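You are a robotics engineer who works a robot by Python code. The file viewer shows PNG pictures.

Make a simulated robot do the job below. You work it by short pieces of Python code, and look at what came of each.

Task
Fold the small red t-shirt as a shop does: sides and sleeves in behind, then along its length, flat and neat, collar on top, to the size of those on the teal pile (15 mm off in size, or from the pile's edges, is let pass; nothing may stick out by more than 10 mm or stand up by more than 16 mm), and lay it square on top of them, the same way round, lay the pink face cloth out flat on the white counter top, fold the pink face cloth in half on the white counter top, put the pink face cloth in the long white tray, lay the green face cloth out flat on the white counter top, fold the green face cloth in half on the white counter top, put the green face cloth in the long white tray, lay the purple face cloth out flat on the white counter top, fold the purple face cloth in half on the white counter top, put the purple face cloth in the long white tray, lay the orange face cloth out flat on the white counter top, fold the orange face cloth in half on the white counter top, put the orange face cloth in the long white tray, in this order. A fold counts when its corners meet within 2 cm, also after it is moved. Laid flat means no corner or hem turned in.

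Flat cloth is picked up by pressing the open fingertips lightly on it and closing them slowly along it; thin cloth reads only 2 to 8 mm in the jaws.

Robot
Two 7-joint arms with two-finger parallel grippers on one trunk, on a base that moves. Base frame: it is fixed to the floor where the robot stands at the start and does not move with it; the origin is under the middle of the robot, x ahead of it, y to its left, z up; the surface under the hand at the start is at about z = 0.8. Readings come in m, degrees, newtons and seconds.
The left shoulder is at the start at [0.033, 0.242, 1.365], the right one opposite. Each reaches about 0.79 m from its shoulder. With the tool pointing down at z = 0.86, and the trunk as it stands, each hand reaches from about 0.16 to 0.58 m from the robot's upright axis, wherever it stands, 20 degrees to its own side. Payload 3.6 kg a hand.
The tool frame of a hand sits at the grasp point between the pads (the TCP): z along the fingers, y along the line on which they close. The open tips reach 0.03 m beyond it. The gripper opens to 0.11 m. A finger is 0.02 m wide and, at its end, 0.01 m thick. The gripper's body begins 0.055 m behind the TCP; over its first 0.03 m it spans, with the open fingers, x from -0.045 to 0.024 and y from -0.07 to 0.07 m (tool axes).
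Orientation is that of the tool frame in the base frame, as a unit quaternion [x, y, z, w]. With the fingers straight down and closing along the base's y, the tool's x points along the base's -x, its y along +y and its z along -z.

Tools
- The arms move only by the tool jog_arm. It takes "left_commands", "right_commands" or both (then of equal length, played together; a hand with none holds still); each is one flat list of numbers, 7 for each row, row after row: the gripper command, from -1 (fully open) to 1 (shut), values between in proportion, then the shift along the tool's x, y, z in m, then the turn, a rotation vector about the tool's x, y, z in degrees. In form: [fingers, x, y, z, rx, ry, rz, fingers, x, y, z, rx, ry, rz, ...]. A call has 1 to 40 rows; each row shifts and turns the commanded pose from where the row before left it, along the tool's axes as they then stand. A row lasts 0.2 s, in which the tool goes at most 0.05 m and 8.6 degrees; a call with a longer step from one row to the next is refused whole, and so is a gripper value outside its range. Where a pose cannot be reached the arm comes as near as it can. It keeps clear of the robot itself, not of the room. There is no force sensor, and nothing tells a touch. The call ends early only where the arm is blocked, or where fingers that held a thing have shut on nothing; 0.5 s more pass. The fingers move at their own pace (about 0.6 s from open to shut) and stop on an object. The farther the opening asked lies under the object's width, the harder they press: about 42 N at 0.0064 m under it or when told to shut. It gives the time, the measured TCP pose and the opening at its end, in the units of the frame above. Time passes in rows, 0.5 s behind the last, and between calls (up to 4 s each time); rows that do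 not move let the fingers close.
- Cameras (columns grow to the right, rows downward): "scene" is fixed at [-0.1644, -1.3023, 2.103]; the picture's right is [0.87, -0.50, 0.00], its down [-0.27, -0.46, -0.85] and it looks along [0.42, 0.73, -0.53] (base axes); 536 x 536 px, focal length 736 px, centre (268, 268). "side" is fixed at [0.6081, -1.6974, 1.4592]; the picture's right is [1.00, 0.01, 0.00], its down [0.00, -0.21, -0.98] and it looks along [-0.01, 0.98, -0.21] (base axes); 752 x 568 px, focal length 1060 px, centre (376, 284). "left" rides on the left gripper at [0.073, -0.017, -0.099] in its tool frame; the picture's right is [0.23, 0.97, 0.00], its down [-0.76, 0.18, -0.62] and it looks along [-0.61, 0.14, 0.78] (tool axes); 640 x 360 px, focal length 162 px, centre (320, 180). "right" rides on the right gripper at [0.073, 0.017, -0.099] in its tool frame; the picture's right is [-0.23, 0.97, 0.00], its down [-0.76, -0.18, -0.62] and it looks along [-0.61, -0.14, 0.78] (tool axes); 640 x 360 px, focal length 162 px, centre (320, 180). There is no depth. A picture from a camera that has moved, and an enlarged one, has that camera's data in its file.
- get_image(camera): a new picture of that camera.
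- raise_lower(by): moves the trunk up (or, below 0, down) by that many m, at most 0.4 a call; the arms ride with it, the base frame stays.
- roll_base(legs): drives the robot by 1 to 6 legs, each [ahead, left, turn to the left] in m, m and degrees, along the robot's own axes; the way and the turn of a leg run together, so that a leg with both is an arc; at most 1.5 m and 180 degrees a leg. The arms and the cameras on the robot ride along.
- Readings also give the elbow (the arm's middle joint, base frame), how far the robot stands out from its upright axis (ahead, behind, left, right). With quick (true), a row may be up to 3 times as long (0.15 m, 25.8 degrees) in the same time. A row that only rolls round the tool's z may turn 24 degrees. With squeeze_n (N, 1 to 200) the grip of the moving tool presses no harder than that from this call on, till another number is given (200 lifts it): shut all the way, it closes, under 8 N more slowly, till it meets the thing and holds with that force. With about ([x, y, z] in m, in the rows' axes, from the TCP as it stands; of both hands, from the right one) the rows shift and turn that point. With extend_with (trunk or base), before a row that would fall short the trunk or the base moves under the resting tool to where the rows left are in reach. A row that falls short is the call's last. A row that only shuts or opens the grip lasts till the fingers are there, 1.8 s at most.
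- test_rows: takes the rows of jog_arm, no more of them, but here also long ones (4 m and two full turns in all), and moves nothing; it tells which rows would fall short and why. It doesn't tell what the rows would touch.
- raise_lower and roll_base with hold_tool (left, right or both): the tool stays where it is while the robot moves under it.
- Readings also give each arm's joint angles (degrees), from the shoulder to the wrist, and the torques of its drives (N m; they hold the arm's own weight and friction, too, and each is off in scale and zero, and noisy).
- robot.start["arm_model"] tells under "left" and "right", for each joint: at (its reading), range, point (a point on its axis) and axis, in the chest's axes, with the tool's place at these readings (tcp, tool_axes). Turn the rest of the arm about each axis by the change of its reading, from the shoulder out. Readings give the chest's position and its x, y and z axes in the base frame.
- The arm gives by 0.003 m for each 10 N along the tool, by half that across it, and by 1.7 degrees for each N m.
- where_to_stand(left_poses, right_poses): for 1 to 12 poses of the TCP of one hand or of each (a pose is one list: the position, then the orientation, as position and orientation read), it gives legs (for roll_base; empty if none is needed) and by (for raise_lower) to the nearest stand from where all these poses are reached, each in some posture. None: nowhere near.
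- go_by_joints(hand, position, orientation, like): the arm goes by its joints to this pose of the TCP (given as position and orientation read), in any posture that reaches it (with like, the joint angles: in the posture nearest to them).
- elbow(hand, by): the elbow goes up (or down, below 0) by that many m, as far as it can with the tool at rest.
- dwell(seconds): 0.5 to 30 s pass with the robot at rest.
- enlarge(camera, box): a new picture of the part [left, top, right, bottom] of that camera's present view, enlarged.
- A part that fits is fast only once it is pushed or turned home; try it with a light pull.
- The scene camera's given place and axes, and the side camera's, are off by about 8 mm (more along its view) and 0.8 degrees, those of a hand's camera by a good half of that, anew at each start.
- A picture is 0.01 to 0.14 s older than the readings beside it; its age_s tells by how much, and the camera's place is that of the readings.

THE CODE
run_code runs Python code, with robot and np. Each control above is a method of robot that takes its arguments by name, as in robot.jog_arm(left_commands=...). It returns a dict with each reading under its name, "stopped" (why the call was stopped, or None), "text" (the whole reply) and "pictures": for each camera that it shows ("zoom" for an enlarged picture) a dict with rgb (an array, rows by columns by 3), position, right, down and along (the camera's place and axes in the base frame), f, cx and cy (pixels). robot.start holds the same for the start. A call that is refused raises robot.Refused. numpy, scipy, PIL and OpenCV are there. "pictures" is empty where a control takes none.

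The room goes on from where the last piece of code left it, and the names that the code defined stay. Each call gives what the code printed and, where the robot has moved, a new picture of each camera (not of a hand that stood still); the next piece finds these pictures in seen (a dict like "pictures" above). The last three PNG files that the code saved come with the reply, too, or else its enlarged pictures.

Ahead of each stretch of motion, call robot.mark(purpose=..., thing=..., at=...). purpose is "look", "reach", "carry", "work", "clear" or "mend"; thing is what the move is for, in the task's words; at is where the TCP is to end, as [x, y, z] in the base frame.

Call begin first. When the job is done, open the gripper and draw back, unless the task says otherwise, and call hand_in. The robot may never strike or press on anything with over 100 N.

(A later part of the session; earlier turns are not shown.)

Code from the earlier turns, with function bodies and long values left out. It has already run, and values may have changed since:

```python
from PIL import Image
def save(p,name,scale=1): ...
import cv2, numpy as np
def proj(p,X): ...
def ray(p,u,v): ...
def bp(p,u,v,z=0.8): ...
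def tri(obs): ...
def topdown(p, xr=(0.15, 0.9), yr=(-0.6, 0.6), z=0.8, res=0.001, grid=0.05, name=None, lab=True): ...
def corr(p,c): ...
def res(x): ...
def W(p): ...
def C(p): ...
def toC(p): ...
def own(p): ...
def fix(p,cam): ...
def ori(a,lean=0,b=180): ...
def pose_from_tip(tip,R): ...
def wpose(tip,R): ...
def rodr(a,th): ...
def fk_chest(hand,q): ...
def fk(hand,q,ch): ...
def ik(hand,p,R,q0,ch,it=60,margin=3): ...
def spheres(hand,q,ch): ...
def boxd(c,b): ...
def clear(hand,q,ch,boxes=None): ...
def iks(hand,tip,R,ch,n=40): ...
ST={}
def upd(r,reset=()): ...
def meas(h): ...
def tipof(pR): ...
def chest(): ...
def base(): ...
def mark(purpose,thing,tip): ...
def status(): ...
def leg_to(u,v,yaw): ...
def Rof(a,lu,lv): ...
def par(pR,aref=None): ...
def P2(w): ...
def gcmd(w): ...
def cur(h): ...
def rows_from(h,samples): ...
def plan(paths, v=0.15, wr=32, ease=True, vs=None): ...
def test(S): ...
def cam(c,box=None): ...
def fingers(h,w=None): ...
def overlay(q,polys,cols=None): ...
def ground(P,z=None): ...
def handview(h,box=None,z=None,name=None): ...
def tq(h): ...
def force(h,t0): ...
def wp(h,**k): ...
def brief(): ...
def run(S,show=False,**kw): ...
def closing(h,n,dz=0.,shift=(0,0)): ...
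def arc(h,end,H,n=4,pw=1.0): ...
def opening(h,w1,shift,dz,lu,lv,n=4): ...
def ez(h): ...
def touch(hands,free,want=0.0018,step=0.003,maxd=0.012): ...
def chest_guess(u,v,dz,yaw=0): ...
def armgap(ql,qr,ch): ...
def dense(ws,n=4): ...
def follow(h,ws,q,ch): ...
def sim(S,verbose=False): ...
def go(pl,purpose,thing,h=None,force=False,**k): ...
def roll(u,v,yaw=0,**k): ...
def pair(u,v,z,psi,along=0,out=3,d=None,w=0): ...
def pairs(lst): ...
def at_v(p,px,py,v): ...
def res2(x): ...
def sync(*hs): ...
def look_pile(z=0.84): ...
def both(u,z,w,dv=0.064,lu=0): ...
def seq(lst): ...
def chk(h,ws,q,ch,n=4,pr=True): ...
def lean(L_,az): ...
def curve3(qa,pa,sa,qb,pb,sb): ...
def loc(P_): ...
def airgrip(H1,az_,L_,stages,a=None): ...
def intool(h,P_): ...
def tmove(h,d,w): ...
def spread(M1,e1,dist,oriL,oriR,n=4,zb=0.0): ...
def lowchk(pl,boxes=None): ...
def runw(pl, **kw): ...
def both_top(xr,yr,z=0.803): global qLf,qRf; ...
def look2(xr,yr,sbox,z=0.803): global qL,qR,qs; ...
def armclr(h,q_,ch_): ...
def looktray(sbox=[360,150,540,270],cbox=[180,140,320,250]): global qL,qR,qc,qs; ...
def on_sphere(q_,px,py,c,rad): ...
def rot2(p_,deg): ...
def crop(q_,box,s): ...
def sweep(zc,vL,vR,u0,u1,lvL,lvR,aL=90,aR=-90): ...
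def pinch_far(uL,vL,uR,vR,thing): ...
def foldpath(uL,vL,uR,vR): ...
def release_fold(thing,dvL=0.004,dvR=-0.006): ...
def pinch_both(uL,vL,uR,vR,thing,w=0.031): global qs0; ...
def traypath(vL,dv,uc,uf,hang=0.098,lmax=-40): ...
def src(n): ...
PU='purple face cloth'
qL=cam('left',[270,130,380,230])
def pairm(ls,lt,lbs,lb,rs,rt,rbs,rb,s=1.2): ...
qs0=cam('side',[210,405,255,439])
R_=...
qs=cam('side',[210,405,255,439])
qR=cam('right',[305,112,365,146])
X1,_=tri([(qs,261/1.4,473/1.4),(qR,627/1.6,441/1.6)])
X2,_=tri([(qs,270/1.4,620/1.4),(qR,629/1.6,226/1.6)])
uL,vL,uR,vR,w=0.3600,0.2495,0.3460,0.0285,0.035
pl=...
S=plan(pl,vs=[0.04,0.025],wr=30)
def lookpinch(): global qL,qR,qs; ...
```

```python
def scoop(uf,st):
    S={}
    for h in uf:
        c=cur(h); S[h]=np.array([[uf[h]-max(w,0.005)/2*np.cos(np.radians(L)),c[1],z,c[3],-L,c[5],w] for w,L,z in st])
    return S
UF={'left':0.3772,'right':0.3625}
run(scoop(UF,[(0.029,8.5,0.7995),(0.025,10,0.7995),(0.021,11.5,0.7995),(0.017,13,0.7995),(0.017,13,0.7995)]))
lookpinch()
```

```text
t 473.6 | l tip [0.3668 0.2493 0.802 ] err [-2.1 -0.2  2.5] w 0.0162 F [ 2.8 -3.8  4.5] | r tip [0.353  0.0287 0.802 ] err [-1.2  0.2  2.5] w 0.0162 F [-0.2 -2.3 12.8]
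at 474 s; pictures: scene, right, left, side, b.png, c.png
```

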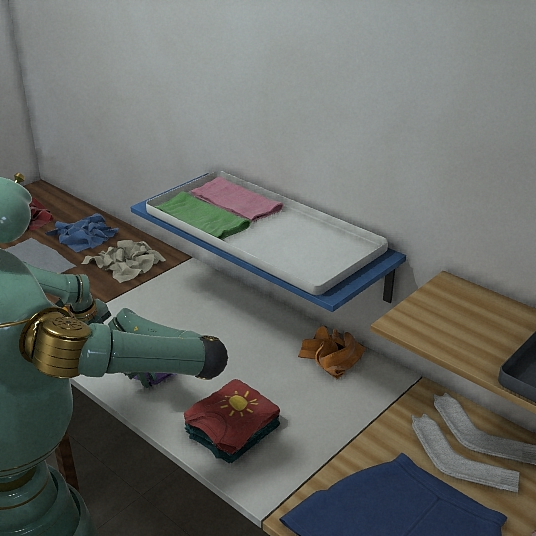

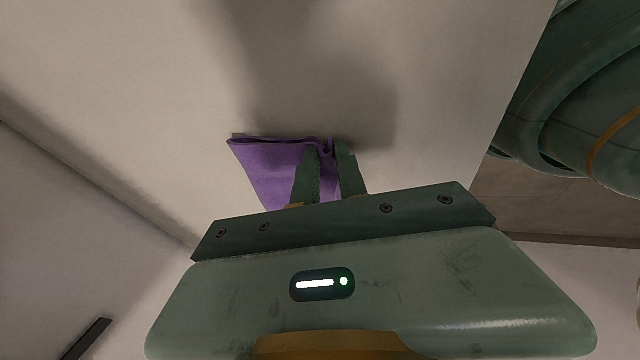

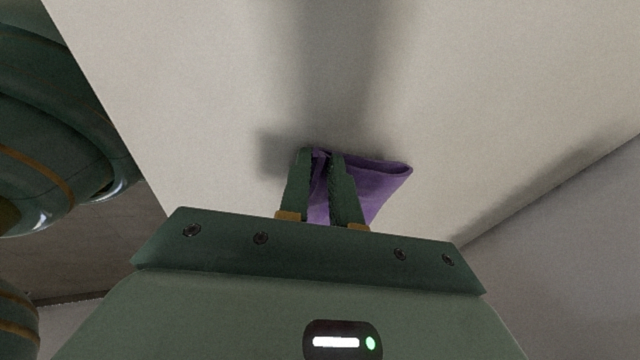

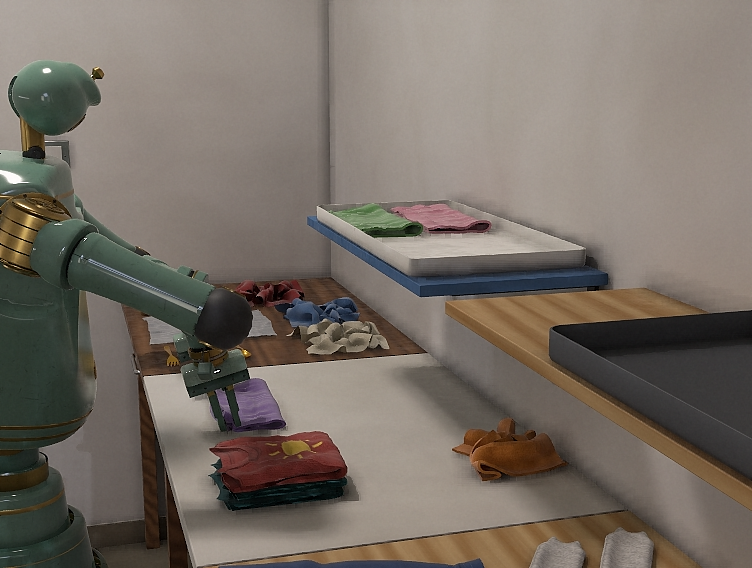

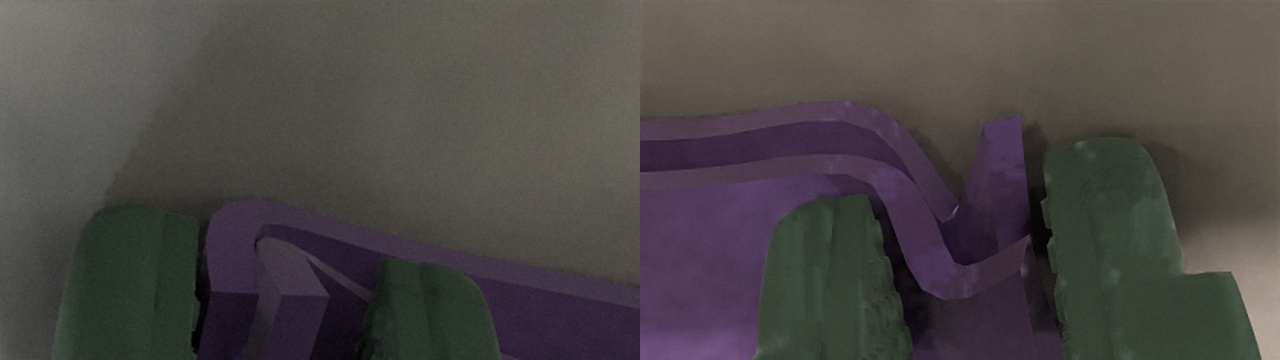

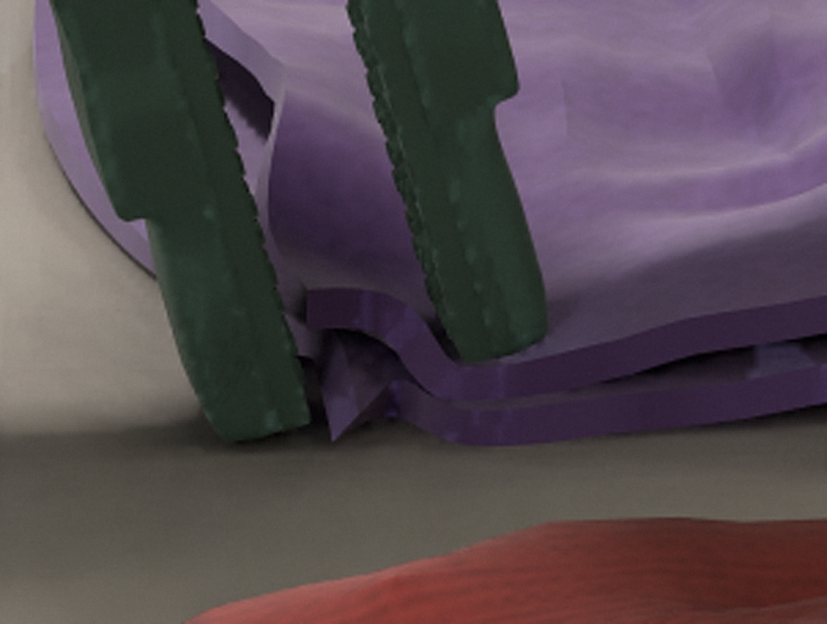

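```python
run(scoop(UF,[(0.013,14,0.7997),(0,15,0.8002),(0,15,0.8005)]),squeeze_n=20)
lookpinch()
```

```text
t 474.7 | l tip [0.3747 0.2491 0.8028] err [-0.1 -0.4  2.3] w 0.0068 F [ 6.9 -6.1  3.8] | r tip [0.3605 0.0286 0.8025] err [0.4 0.1 2. ] w 0.0050 F [ 3.2 -2.5 13.5]
at 475 s; pictures: scene, right, left, side, b.png, c.png
```

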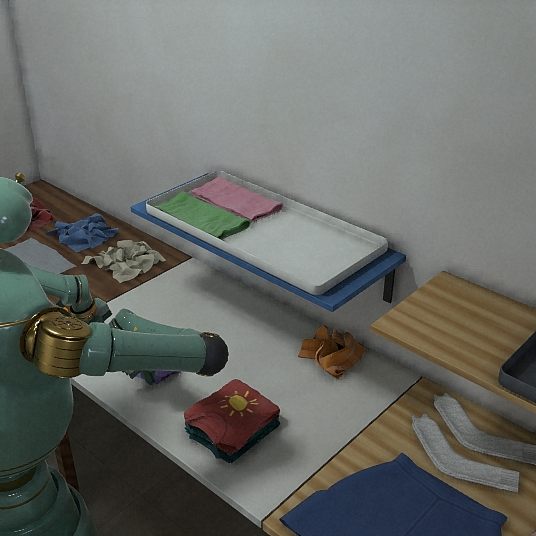

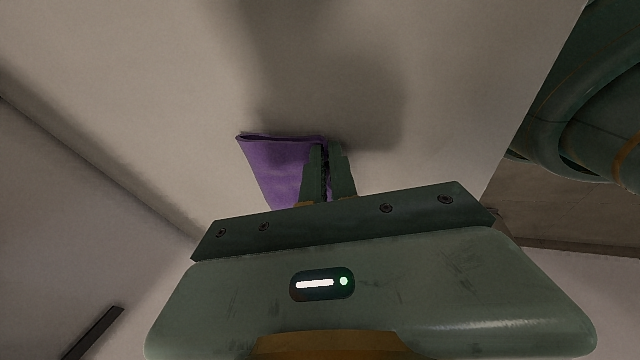

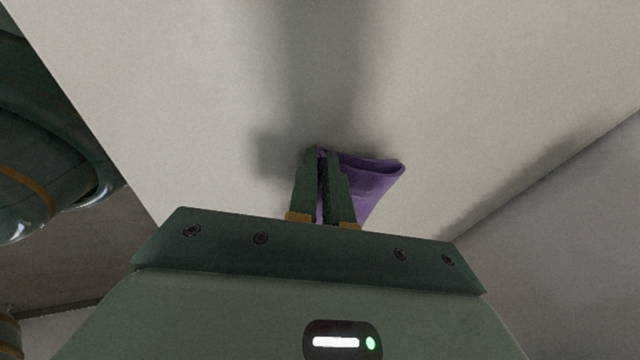

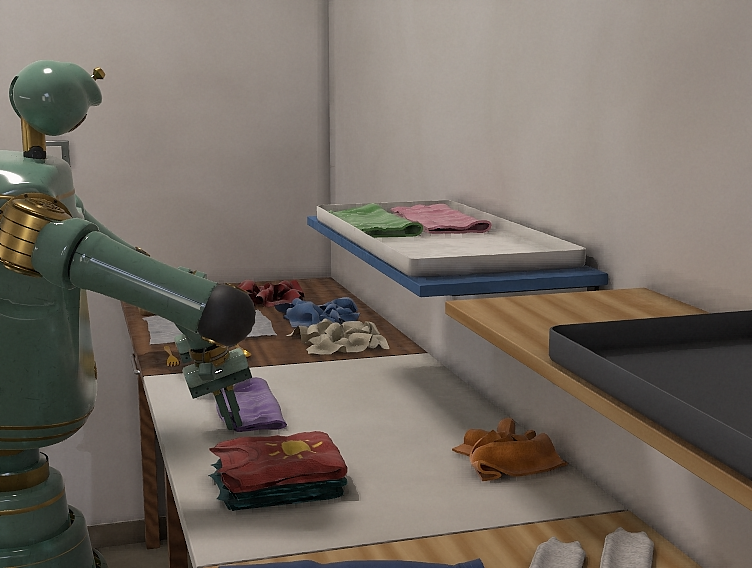

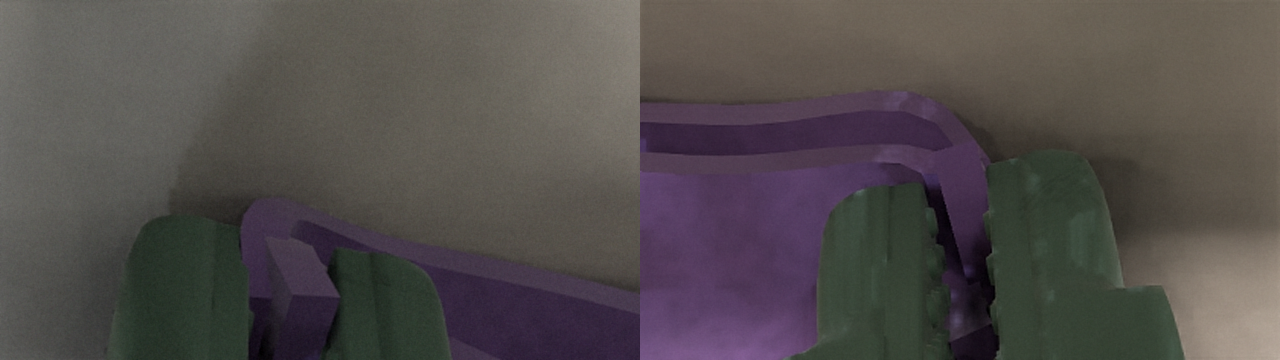

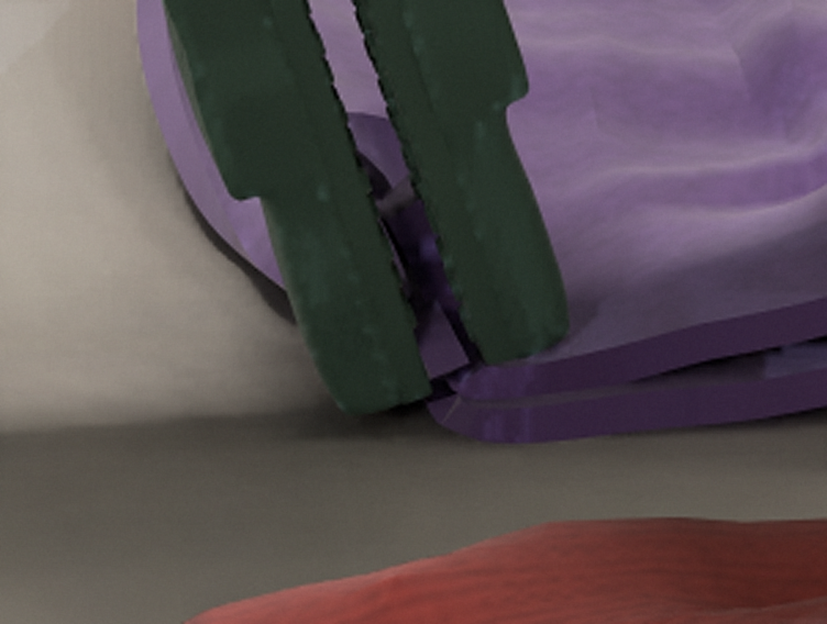

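```python
l0,r0=cur('left'),cur('right'); dv=l0[1]-r0[1]; du=l0[0]-r0[0]; print(dv,du,np.hypot(dv,du),base())
vb=base()[1]
prof=[(0.010,0.830,-15,0.0),(0.045,0.885,-14,0.15),(0.062,0.96,-13,0.45),(0.068,1.10,-15,0.85),(0.078,1.225,-22,1.0)]
pl={'left':[],'right':[]}
for d_,z_,l_,t in prof:
    um=(l0[0]+r0[0])/2+d_; vm=(l0[1]+r0[1])/2*(1-t)+0.11*t; du_=du*(1-t); dv_=np.sqrt(0.2205**2-du_**2)
    pl['left'].append([um+du_/2,vm+dv_/2,z_,90,l_,1+2*t,0]); pl['right'].append([um-du_/2,vm-dv_/2,z_,-90,l_,-1-t,0])
S=plan(pl,vs=[0.05,0.10,0.15,0.18,0.15],wr=30); sim(S); r=test(S); lowchk(pl)
ch=chest_guess(0.055,-0.165,-0.17)
for h,v_,a_,lv_ in (('left',-0.056,90,3),('right',-0.2765,-90,-2)):
    Q,E=follow(h,S[h],np.array(ST[h+'_joint angles']),chest())
    ws=[[u_,v_,z_,a_,l_,lv_,0] for u_,z_,l_ in [(0.52,1.225,-22),(0.58,1.285,-28),(0.70,1.295,-36),(0.815,1.265,-43),(0.826,1.236,-43),(0.805,1.213,-41),(0.777,1.186,-38),(0.756,1.168,-34),(0.744,1.158,-31)]]
    chk(h,ws,Q[-1],ch)
```

```text
0.22100000000000006 0.01469999999999999 0.22148835183819493 (np.float64(-0.020622313473638444), np.float64(0.10855284513542236), np.float64(-0.3000000000000007))
 sim left 19 rows; end q [ 118.   31.  -69.  105.  146. -136.   37.] min clr 0.084@10 max err 0.0000@0
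 sim right 19 rows; end q [ 128.   31.  -82.  104. -121.  121.  123.] min clr 0.090@11 max err 0.0000@0
 gap 0.112@3
 test: every row is in reach
left low clr {'pile': 0.361, 'orange': 0.426}
right low clr {'pile': 0.097, 'orange': 0.29}
   left [120, 24, -65, 89, 140, -141, 29] err 0.000 clr 0.163
   left [109, 10, -48, 64, 104, -137, 1] err 0.000 clr 0.113
   left [114, -4, -47, 22, 71, -94, -41] err 0.000 clr 0.066
   left [111, -4, -48, 23, 69, -90, -42] err 0.000 clr 0.055
   left [103, 3, -48, 43, 73, -102, -30] err 0.000 clr 0.066
   left [97, 7, -47, 57, 78, -112, -20] err 0.000 clr 0.045
   left [95, 9, -47, 62, 83, -119, -14] err 0.000 clr 0.034
   left [94, 9, -47, 63, 87, -123, -11] err 0.000 clr 0.029
   right [133, 27, -85, 89, -123, 120, 112] err 0.000 clr 0.181
   right [128, 17, -87, 64, -128, 106, 103] err 0.000 clr 0.158
   right [120, -2, -83, 22, -128, 86, 89] err 0.000 clr 0.066
   right [117, -1, -83, 22, -129, 83, 91] err 0.000 clr 0.055
   right [115, 8, -85, 43, -131, 87, 101] err 0.000 clr 0.067
   right [114, 14, -86, 57, -132, 90, 107] err 0.000 clr 0.045
   right [114, 16, -87, 61, -131, 94, 108] err 0.000 clr 0.034
   right [114, 17, -88, 63, -130, 96, 108] err 0.000 clr 0.030
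at 475 s; pictures: scene, side
```

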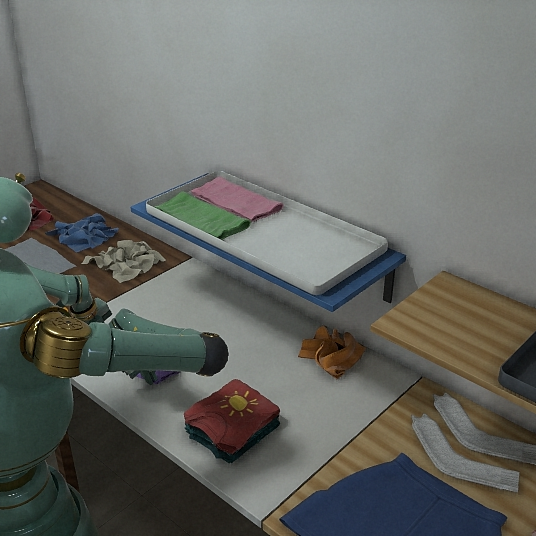

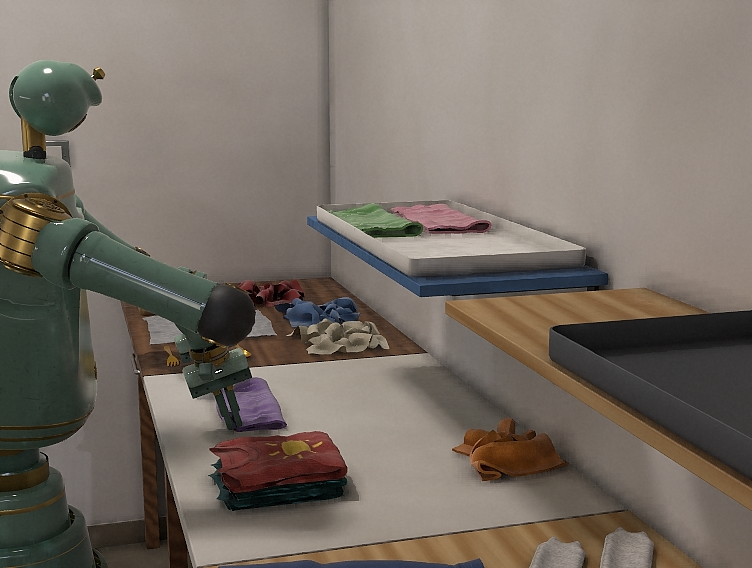

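```python
mark('carry',PU,[0.744,-0.056,1.158]); run(S)
roll(0.052,-0.165,0); sync('left','right')
print(cur('left'),cur('right'))
looktray(sbox=[270,130,470,290],cbox=[180,160,340,320])
```

```text
t 479.1 | l tip [0.4462 0.2203 1.2247] err [ 0.7  0.1 -0.3] w 0.0050 F [-12.2   2.5  -2.3] | r tip [0.4464 0.0001 1.225 ] err [0.9 0.4 0. ] w 0.0050 F [-13.7  -3.5   5. ]
base [ 0.0456 -0.1621  0.1   ]
t 481.2 | l tip [ 0.5164 -0.0468  1.2245] err [ 5.4  0.4 -0.5] w 0.0050 F [-13.1   3.9  -3. ] | r tip [ 0.5168 -0.2672  1.2249] err [ 4.3  0.5 -0.1] w 0.0050 F [-13.4  -3.2   3.4]
[  0.5164  -0.0468   1.2245  90.0412 -22.0226   3.24     0.    ] [  0.5168  -0.2672   1.2249 -89.7014 -22.114   -1.7452   0.    ]
at 482 s; pictures: scene, right, left, side, c.png, b.png, a.png
```

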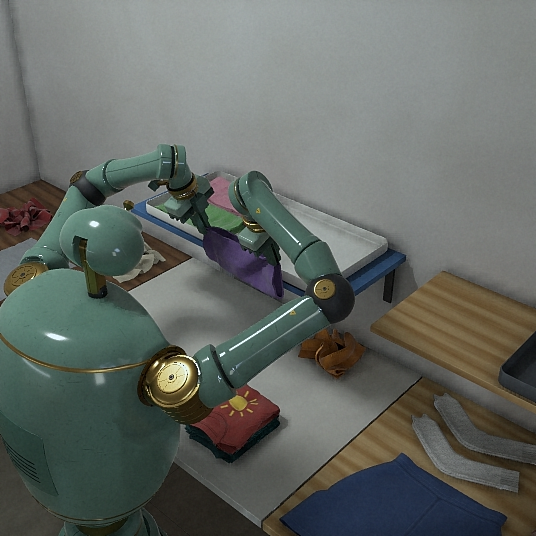

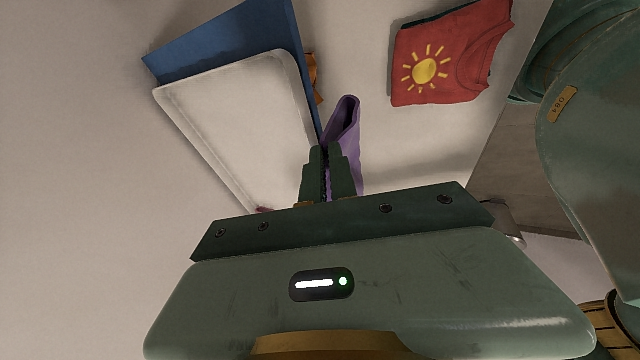

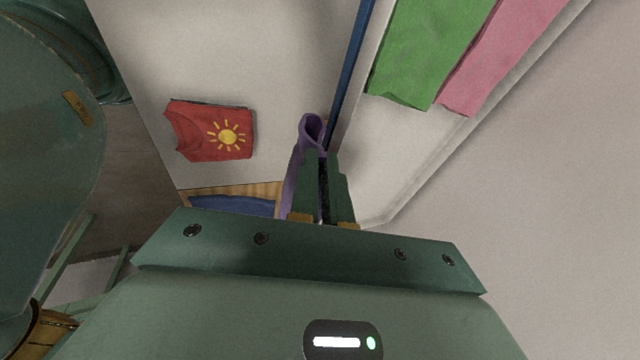

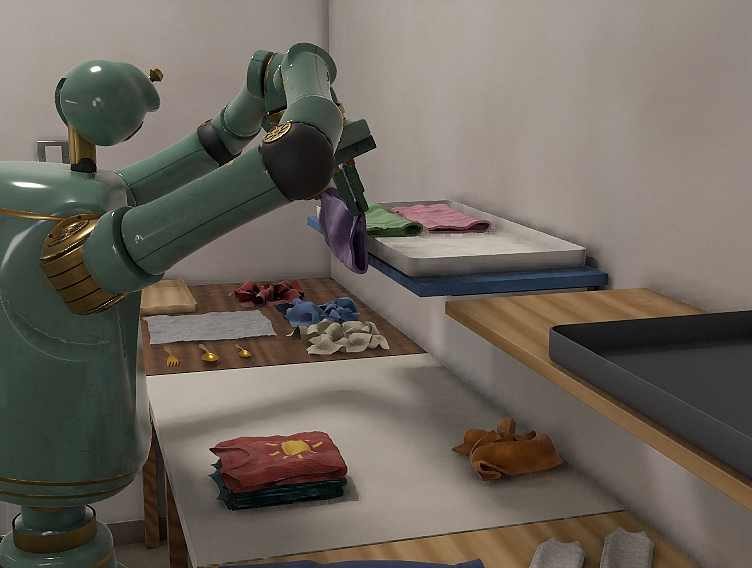

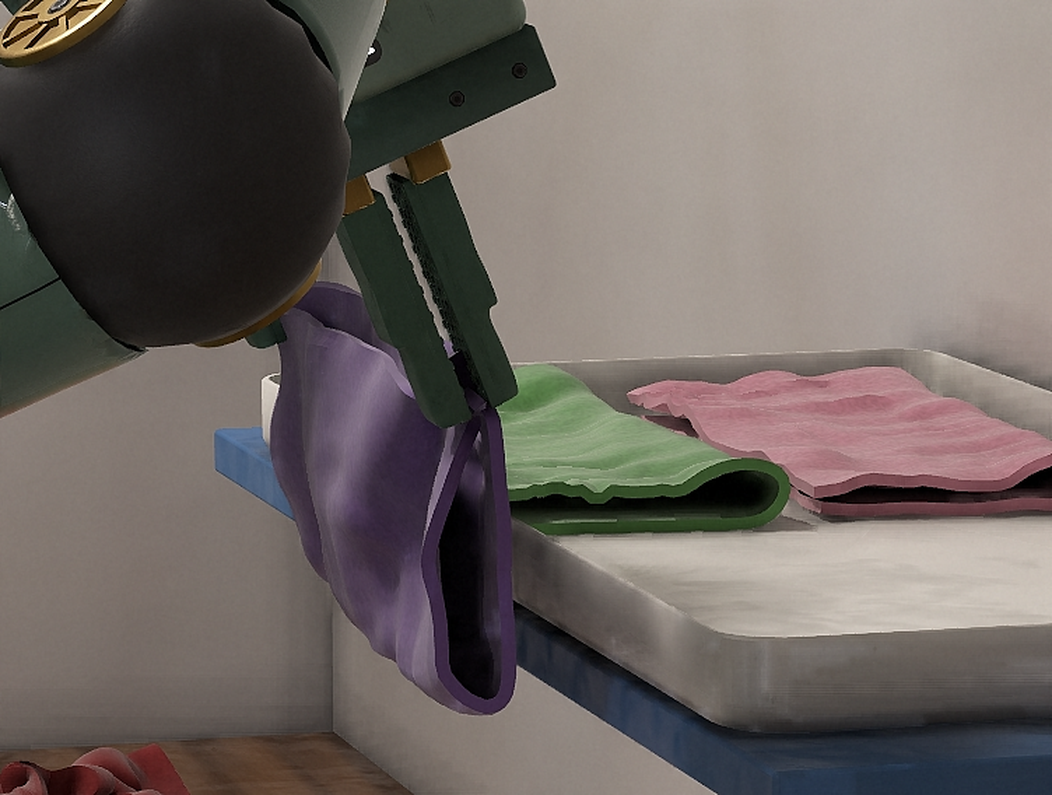

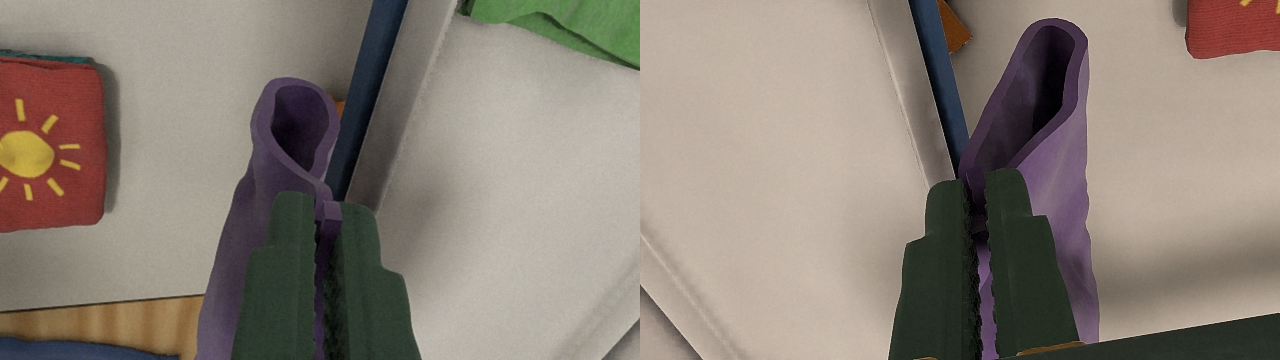

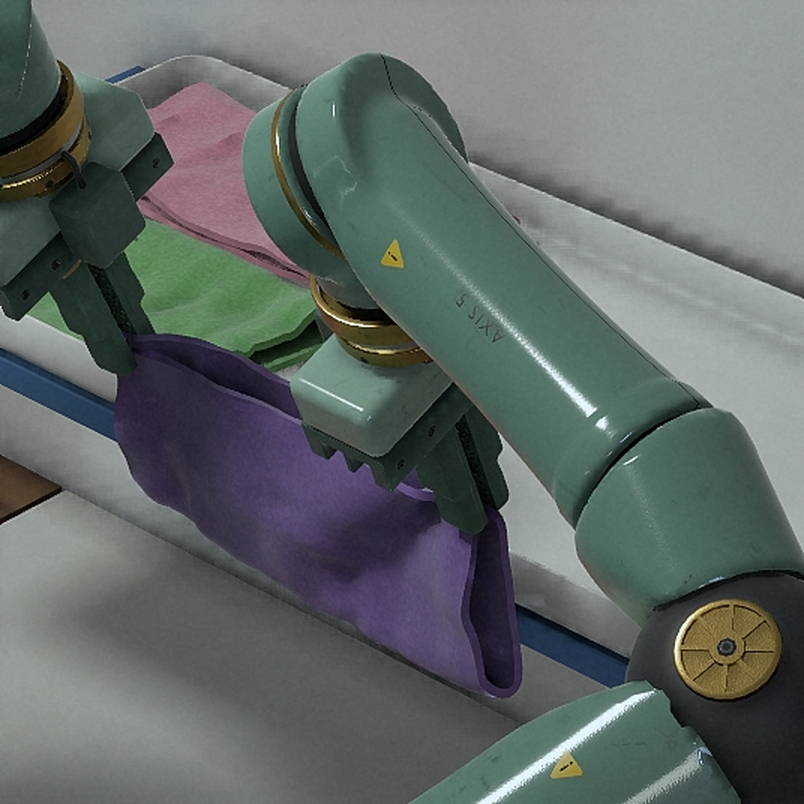

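```python
print(at_v(qs,480/1.4,714/1.4,-0.285),at_v(qs,480/1.4,410/1.4,-0.277))
vL,vR=-0.057,-0.2775
prof=[(0.545,1.272,-26),(0.62,1.296,-32),(0.73,1.292,-40),(0.805,1.268,-45),(0.822,1.247,-45)]
pl={'left':[[u_,-0.047+(vL+0.047)*min(1,(i+1)/3),z_,90,l_,3,0] for i,(u_,z_,l_) in enumerate(prof)],'right':[[u_,-0.2675+(vR+0.2675)*min(1,(i+1)/3),z_,-90,l_,-2,0] for i,(u_,z_,l_) in enumerate(prof)]}
S=plan(pl,vs=[0.11,0.14,0.15,0.11,0.05],wr=30); sim(S); r=test(S)
if 'every row' in r['text']:
    run(S); looktray(sbox=[420,150,600,290],cbox=[270,160,400,290])
```

```text
[ 0.5133 -0.285   1.1368] [ 0.5158 -0.277   1.2291]
 sim left 17 rows; end q [114.  -7. -49.  16.  68. -85. -46.] min clr 0.063@16 max err 0.0000@0
 sim right 17 rows; end q [ 117.   -1.  -79.   22. -132.   82.   91.] min clr 0.063@16 max err 0.0000@0
 gap 0.122@16
 test: every row is in reach
t 485.6 | l tip [ 0.822  -0.0588  1.2469] err [ 0.  -1.8 -0.1] w 0.0050 F [ 1.2 -3.2 -8.7] | r tip [ 0.8221 -0.2794  1.2457] err [ 0.1 -1.9 -1.3] w 0.0050 F [-0.5  3.3 -3.9]
at 486 s; pictures: scene, right, left, side, c.png, b.png, a.png
```

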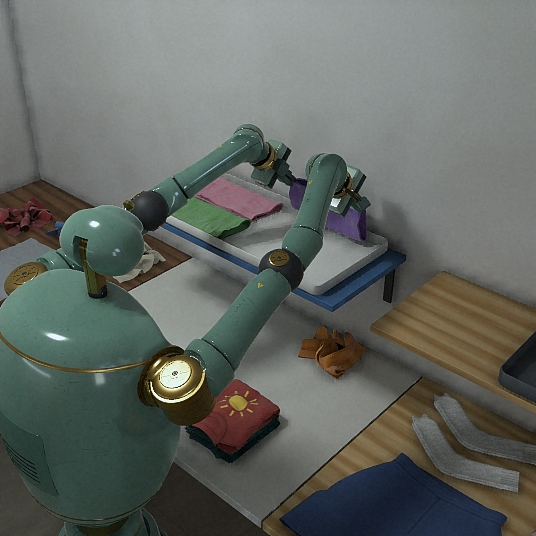

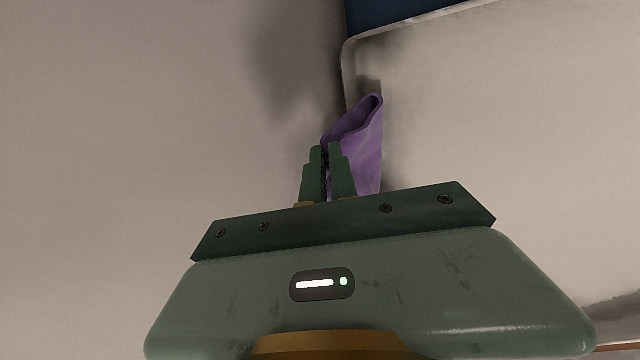

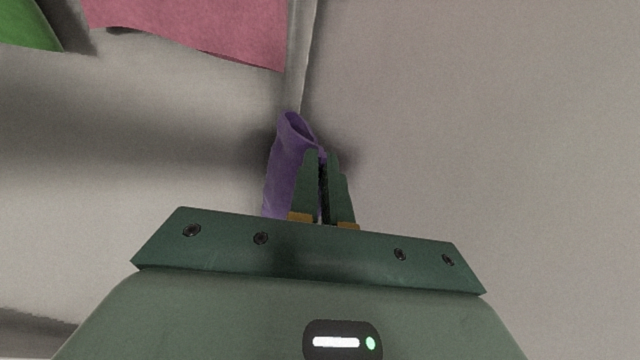

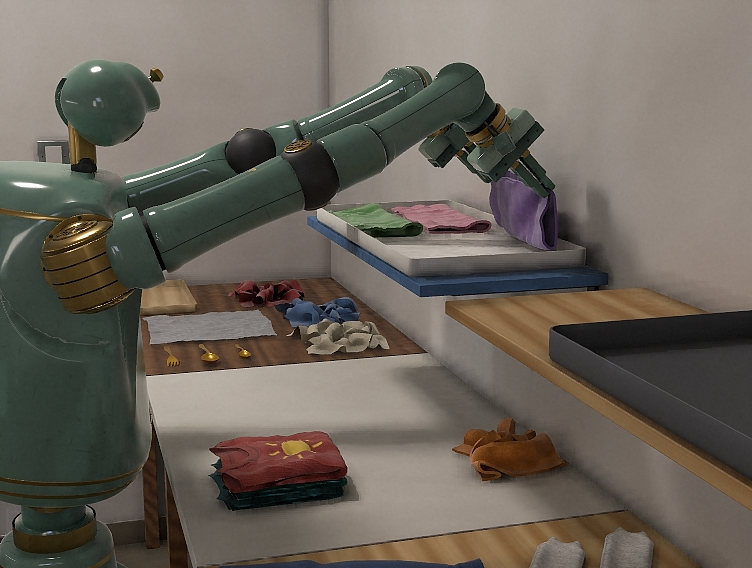

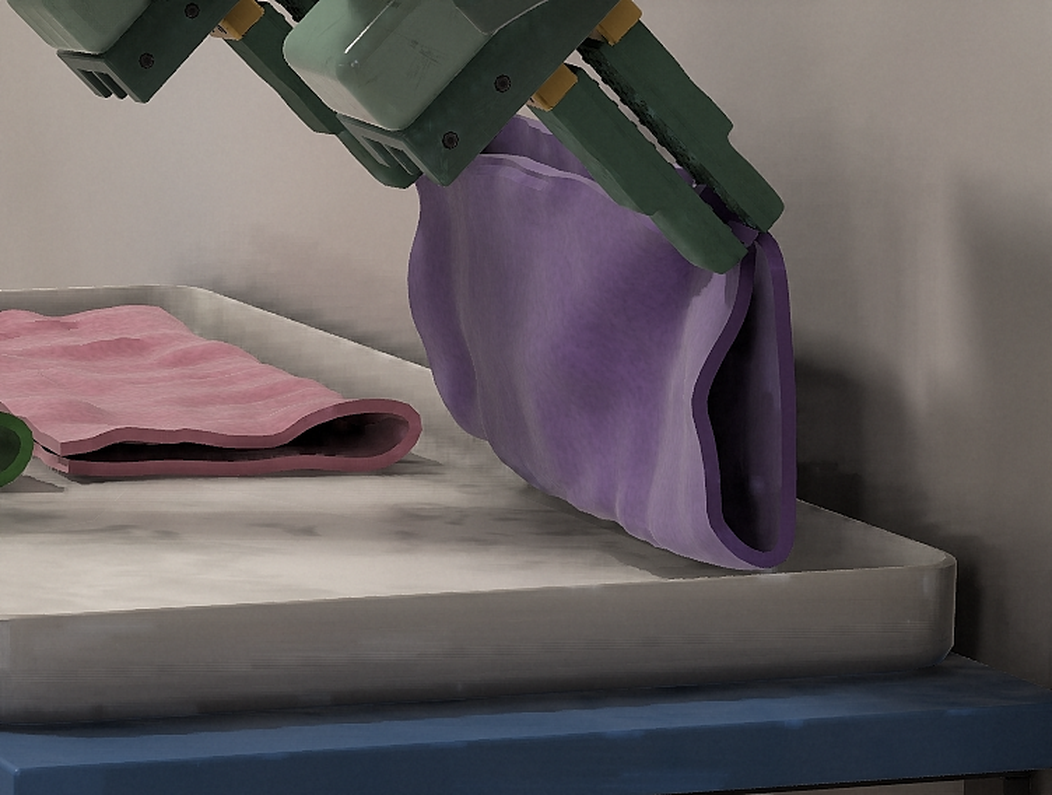

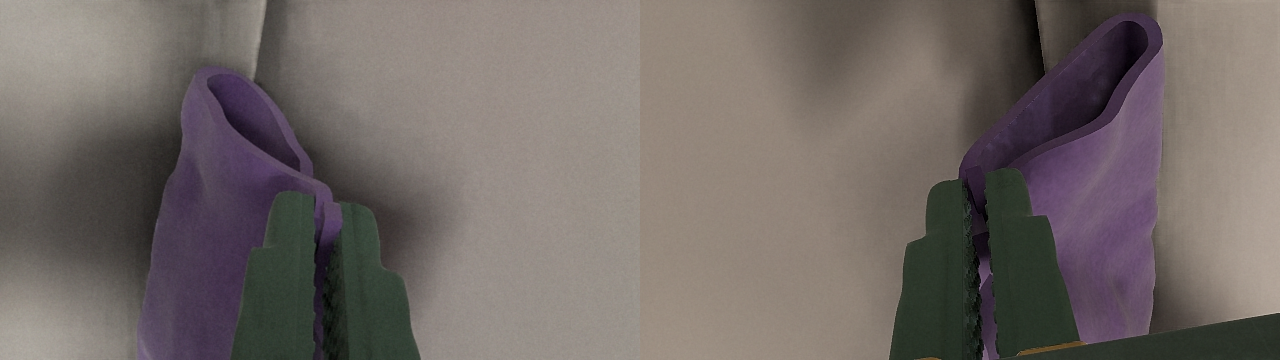

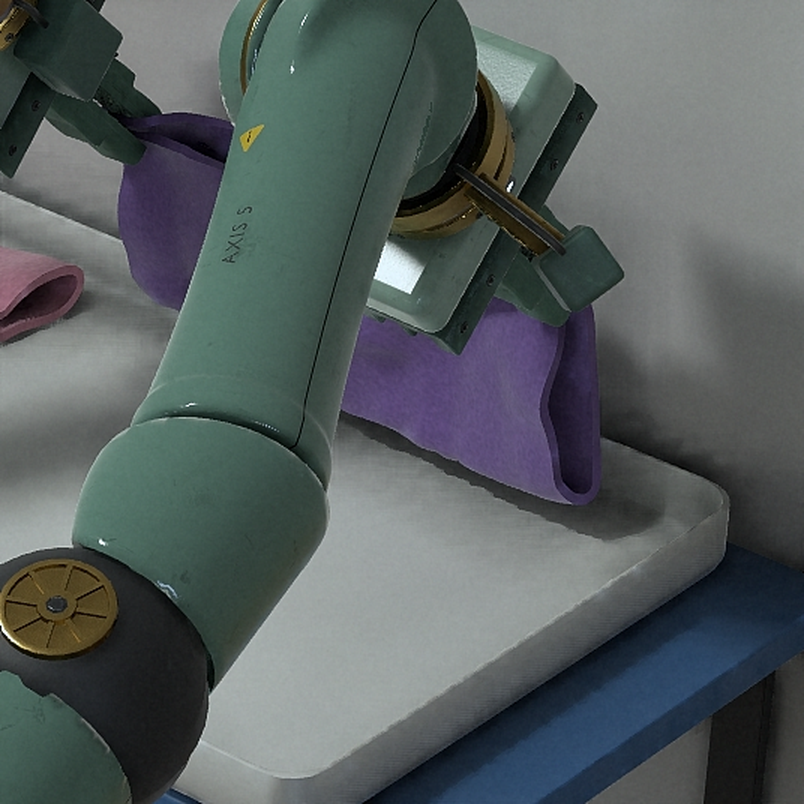

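```python
prof=[(0.830,1.232,-48),(0.809,1.209,-44),(0.782,1.184,-39),(0.762,1.167,-35),(0.749,1.1565,-32)]
pl={'left':[[u_,vL,z_,90,l_,3,0] for u_,z_,l_ in prof],'right':[[u_,vR,z_,-90,l_,-2,0] for u_,z_,l_ in prof]}
S=plan(pl,vs=[0.04,0.06,0.07,0.06,0.04],wr=30); sim(S); r=test(S)
if 'every row' in r['text']:
    run(S); looktray(sbox=[420,170,600,290],cbox=[270,160,400,290])
```

```text
sim left 14 rows; end q [  98.   10.  -55.   59.   88. -114.  -14.] min clr 0.026@13 max err 0.0000@0
 sim right 14 rows; end q [ 112.   16.  -85.   60. -132.   95.  106.] min clr 0.026@13 max err 0.0000@0
 gap 0.122@2
 test: every row is in reach
t 489.3 | l tip [ 0.7496 -0.059   1.1566] err [ 0.6 -2.   0.1] w 0.0050 F [-2.1  0.1 -8.1] | r tip [ 0.7494 -0.2796  1.1563] err [ 0.4 -2.1 -0.2] w 0.0050 F [-7.  -0.1 -1.5]
at 490 s; pictures: scene, right, left, side, c.png, b.png, a.png
```

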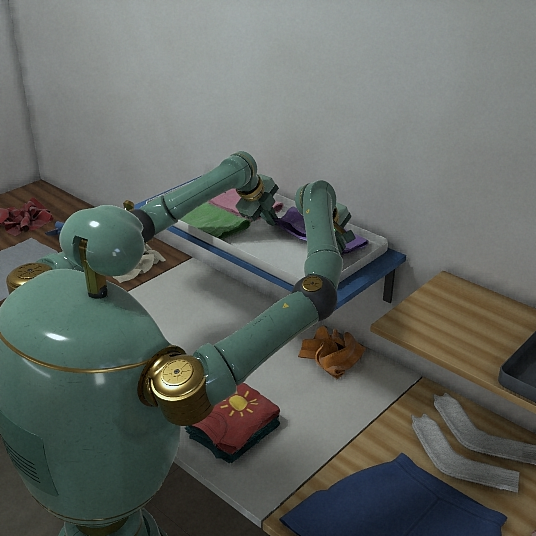

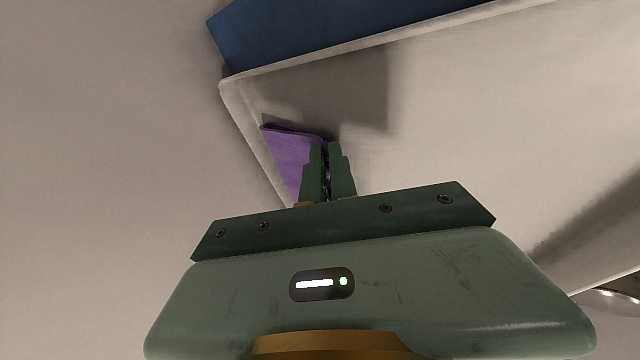

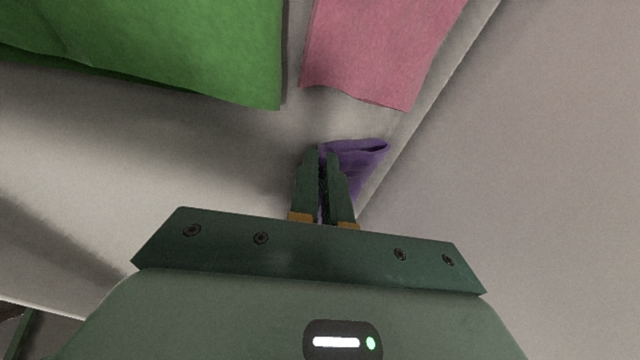

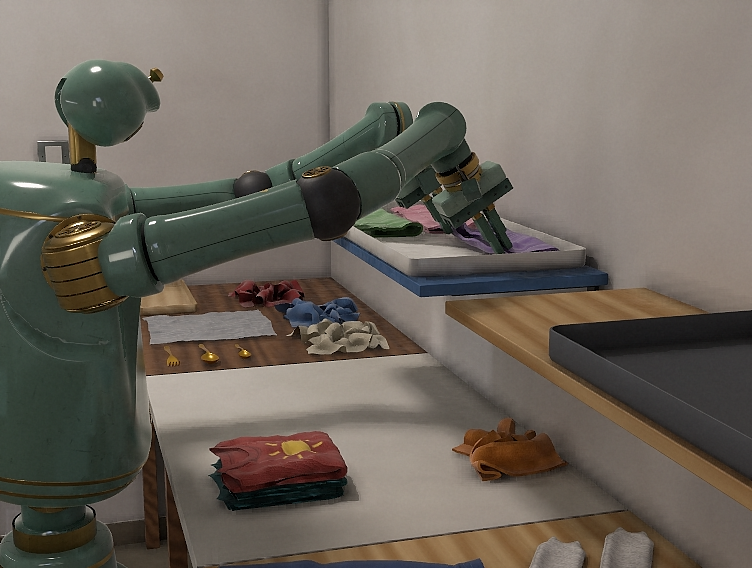

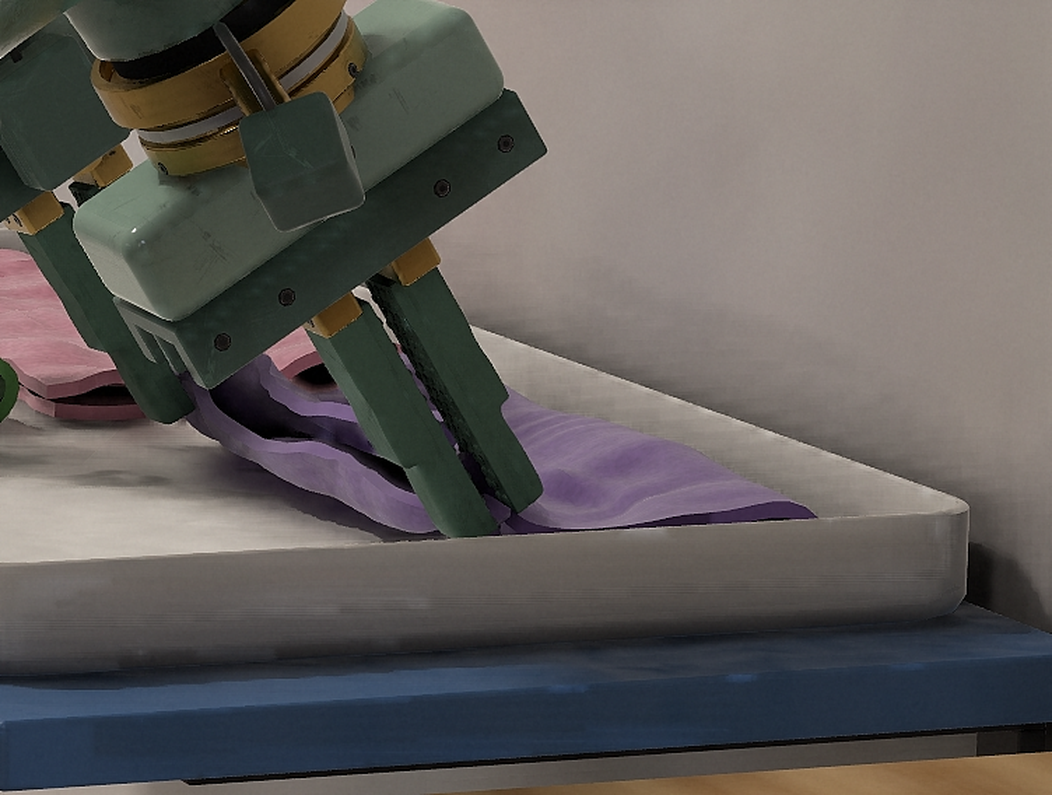

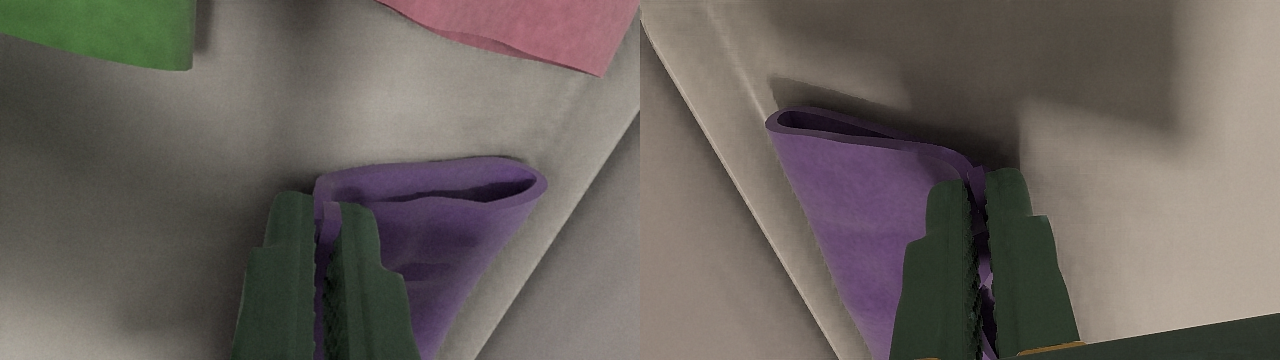

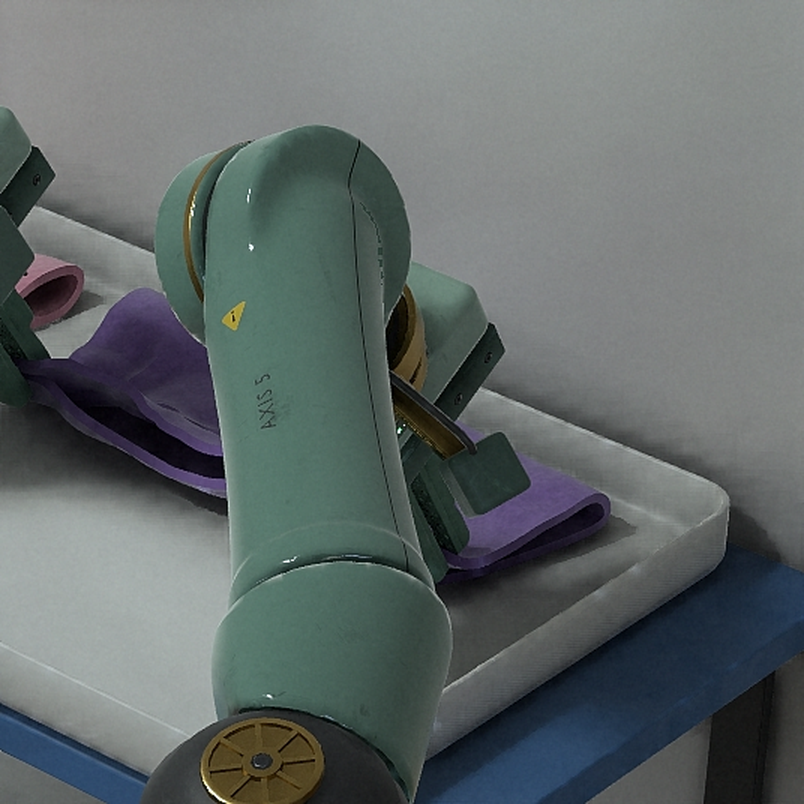

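```python
pl={}
for h in ('left','right'):
    pl[h]=[wp(h,d=[-0.002,0,0.000],w=0.014),wp(h,d=[-0.008,0,0.002],w=0.028),wp(h,d=[-0.020,0,0.014],w=0.034,lu=-30),wp(h,d=[-0.036,0,0.034],w=0.036,lu=-27),wp(h,d=[-0.050,0,0.052],w=0.036,lu=-24)]
S=plan(pl,vs=[0.012,0.02,0.035,0.06,0.06],wr=30); sim(S)
mark('clear',PU,pl['left'][-1][:3]); run(S,squeeze_n=200); upd(robot.dwell(seconds=0.5))
looktray(sbox=[420,190,580,290],cbox=[265,180,385,280])
```

```text
sim left 11 rows; end q [ 105.   10.  -54.   58.  109. -133.   -1.] min clr 0.026@0 max err 0.0000@0
 sim right 11 rows; end q [ 120.   16.  -87.   59. -126.  109.   98.] min clr 0.026@0 max err 0.0000@0
 gap 0.123@0
t 492.4 | l tip [ 0.6991 -0.058   1.2083] err [ 0.1 -1.  -0.2] w 0.0346 F [-6.6  0.9 -8.1] | r tip [ 0.699  -0.2783  1.2084] err [ 0.  -0.8 -0.1] w 0.0356 F [-5.4  1.8 -1.5]
at 493 s; pictures: scene, right, left, side, c.png, b.png, a.png
```

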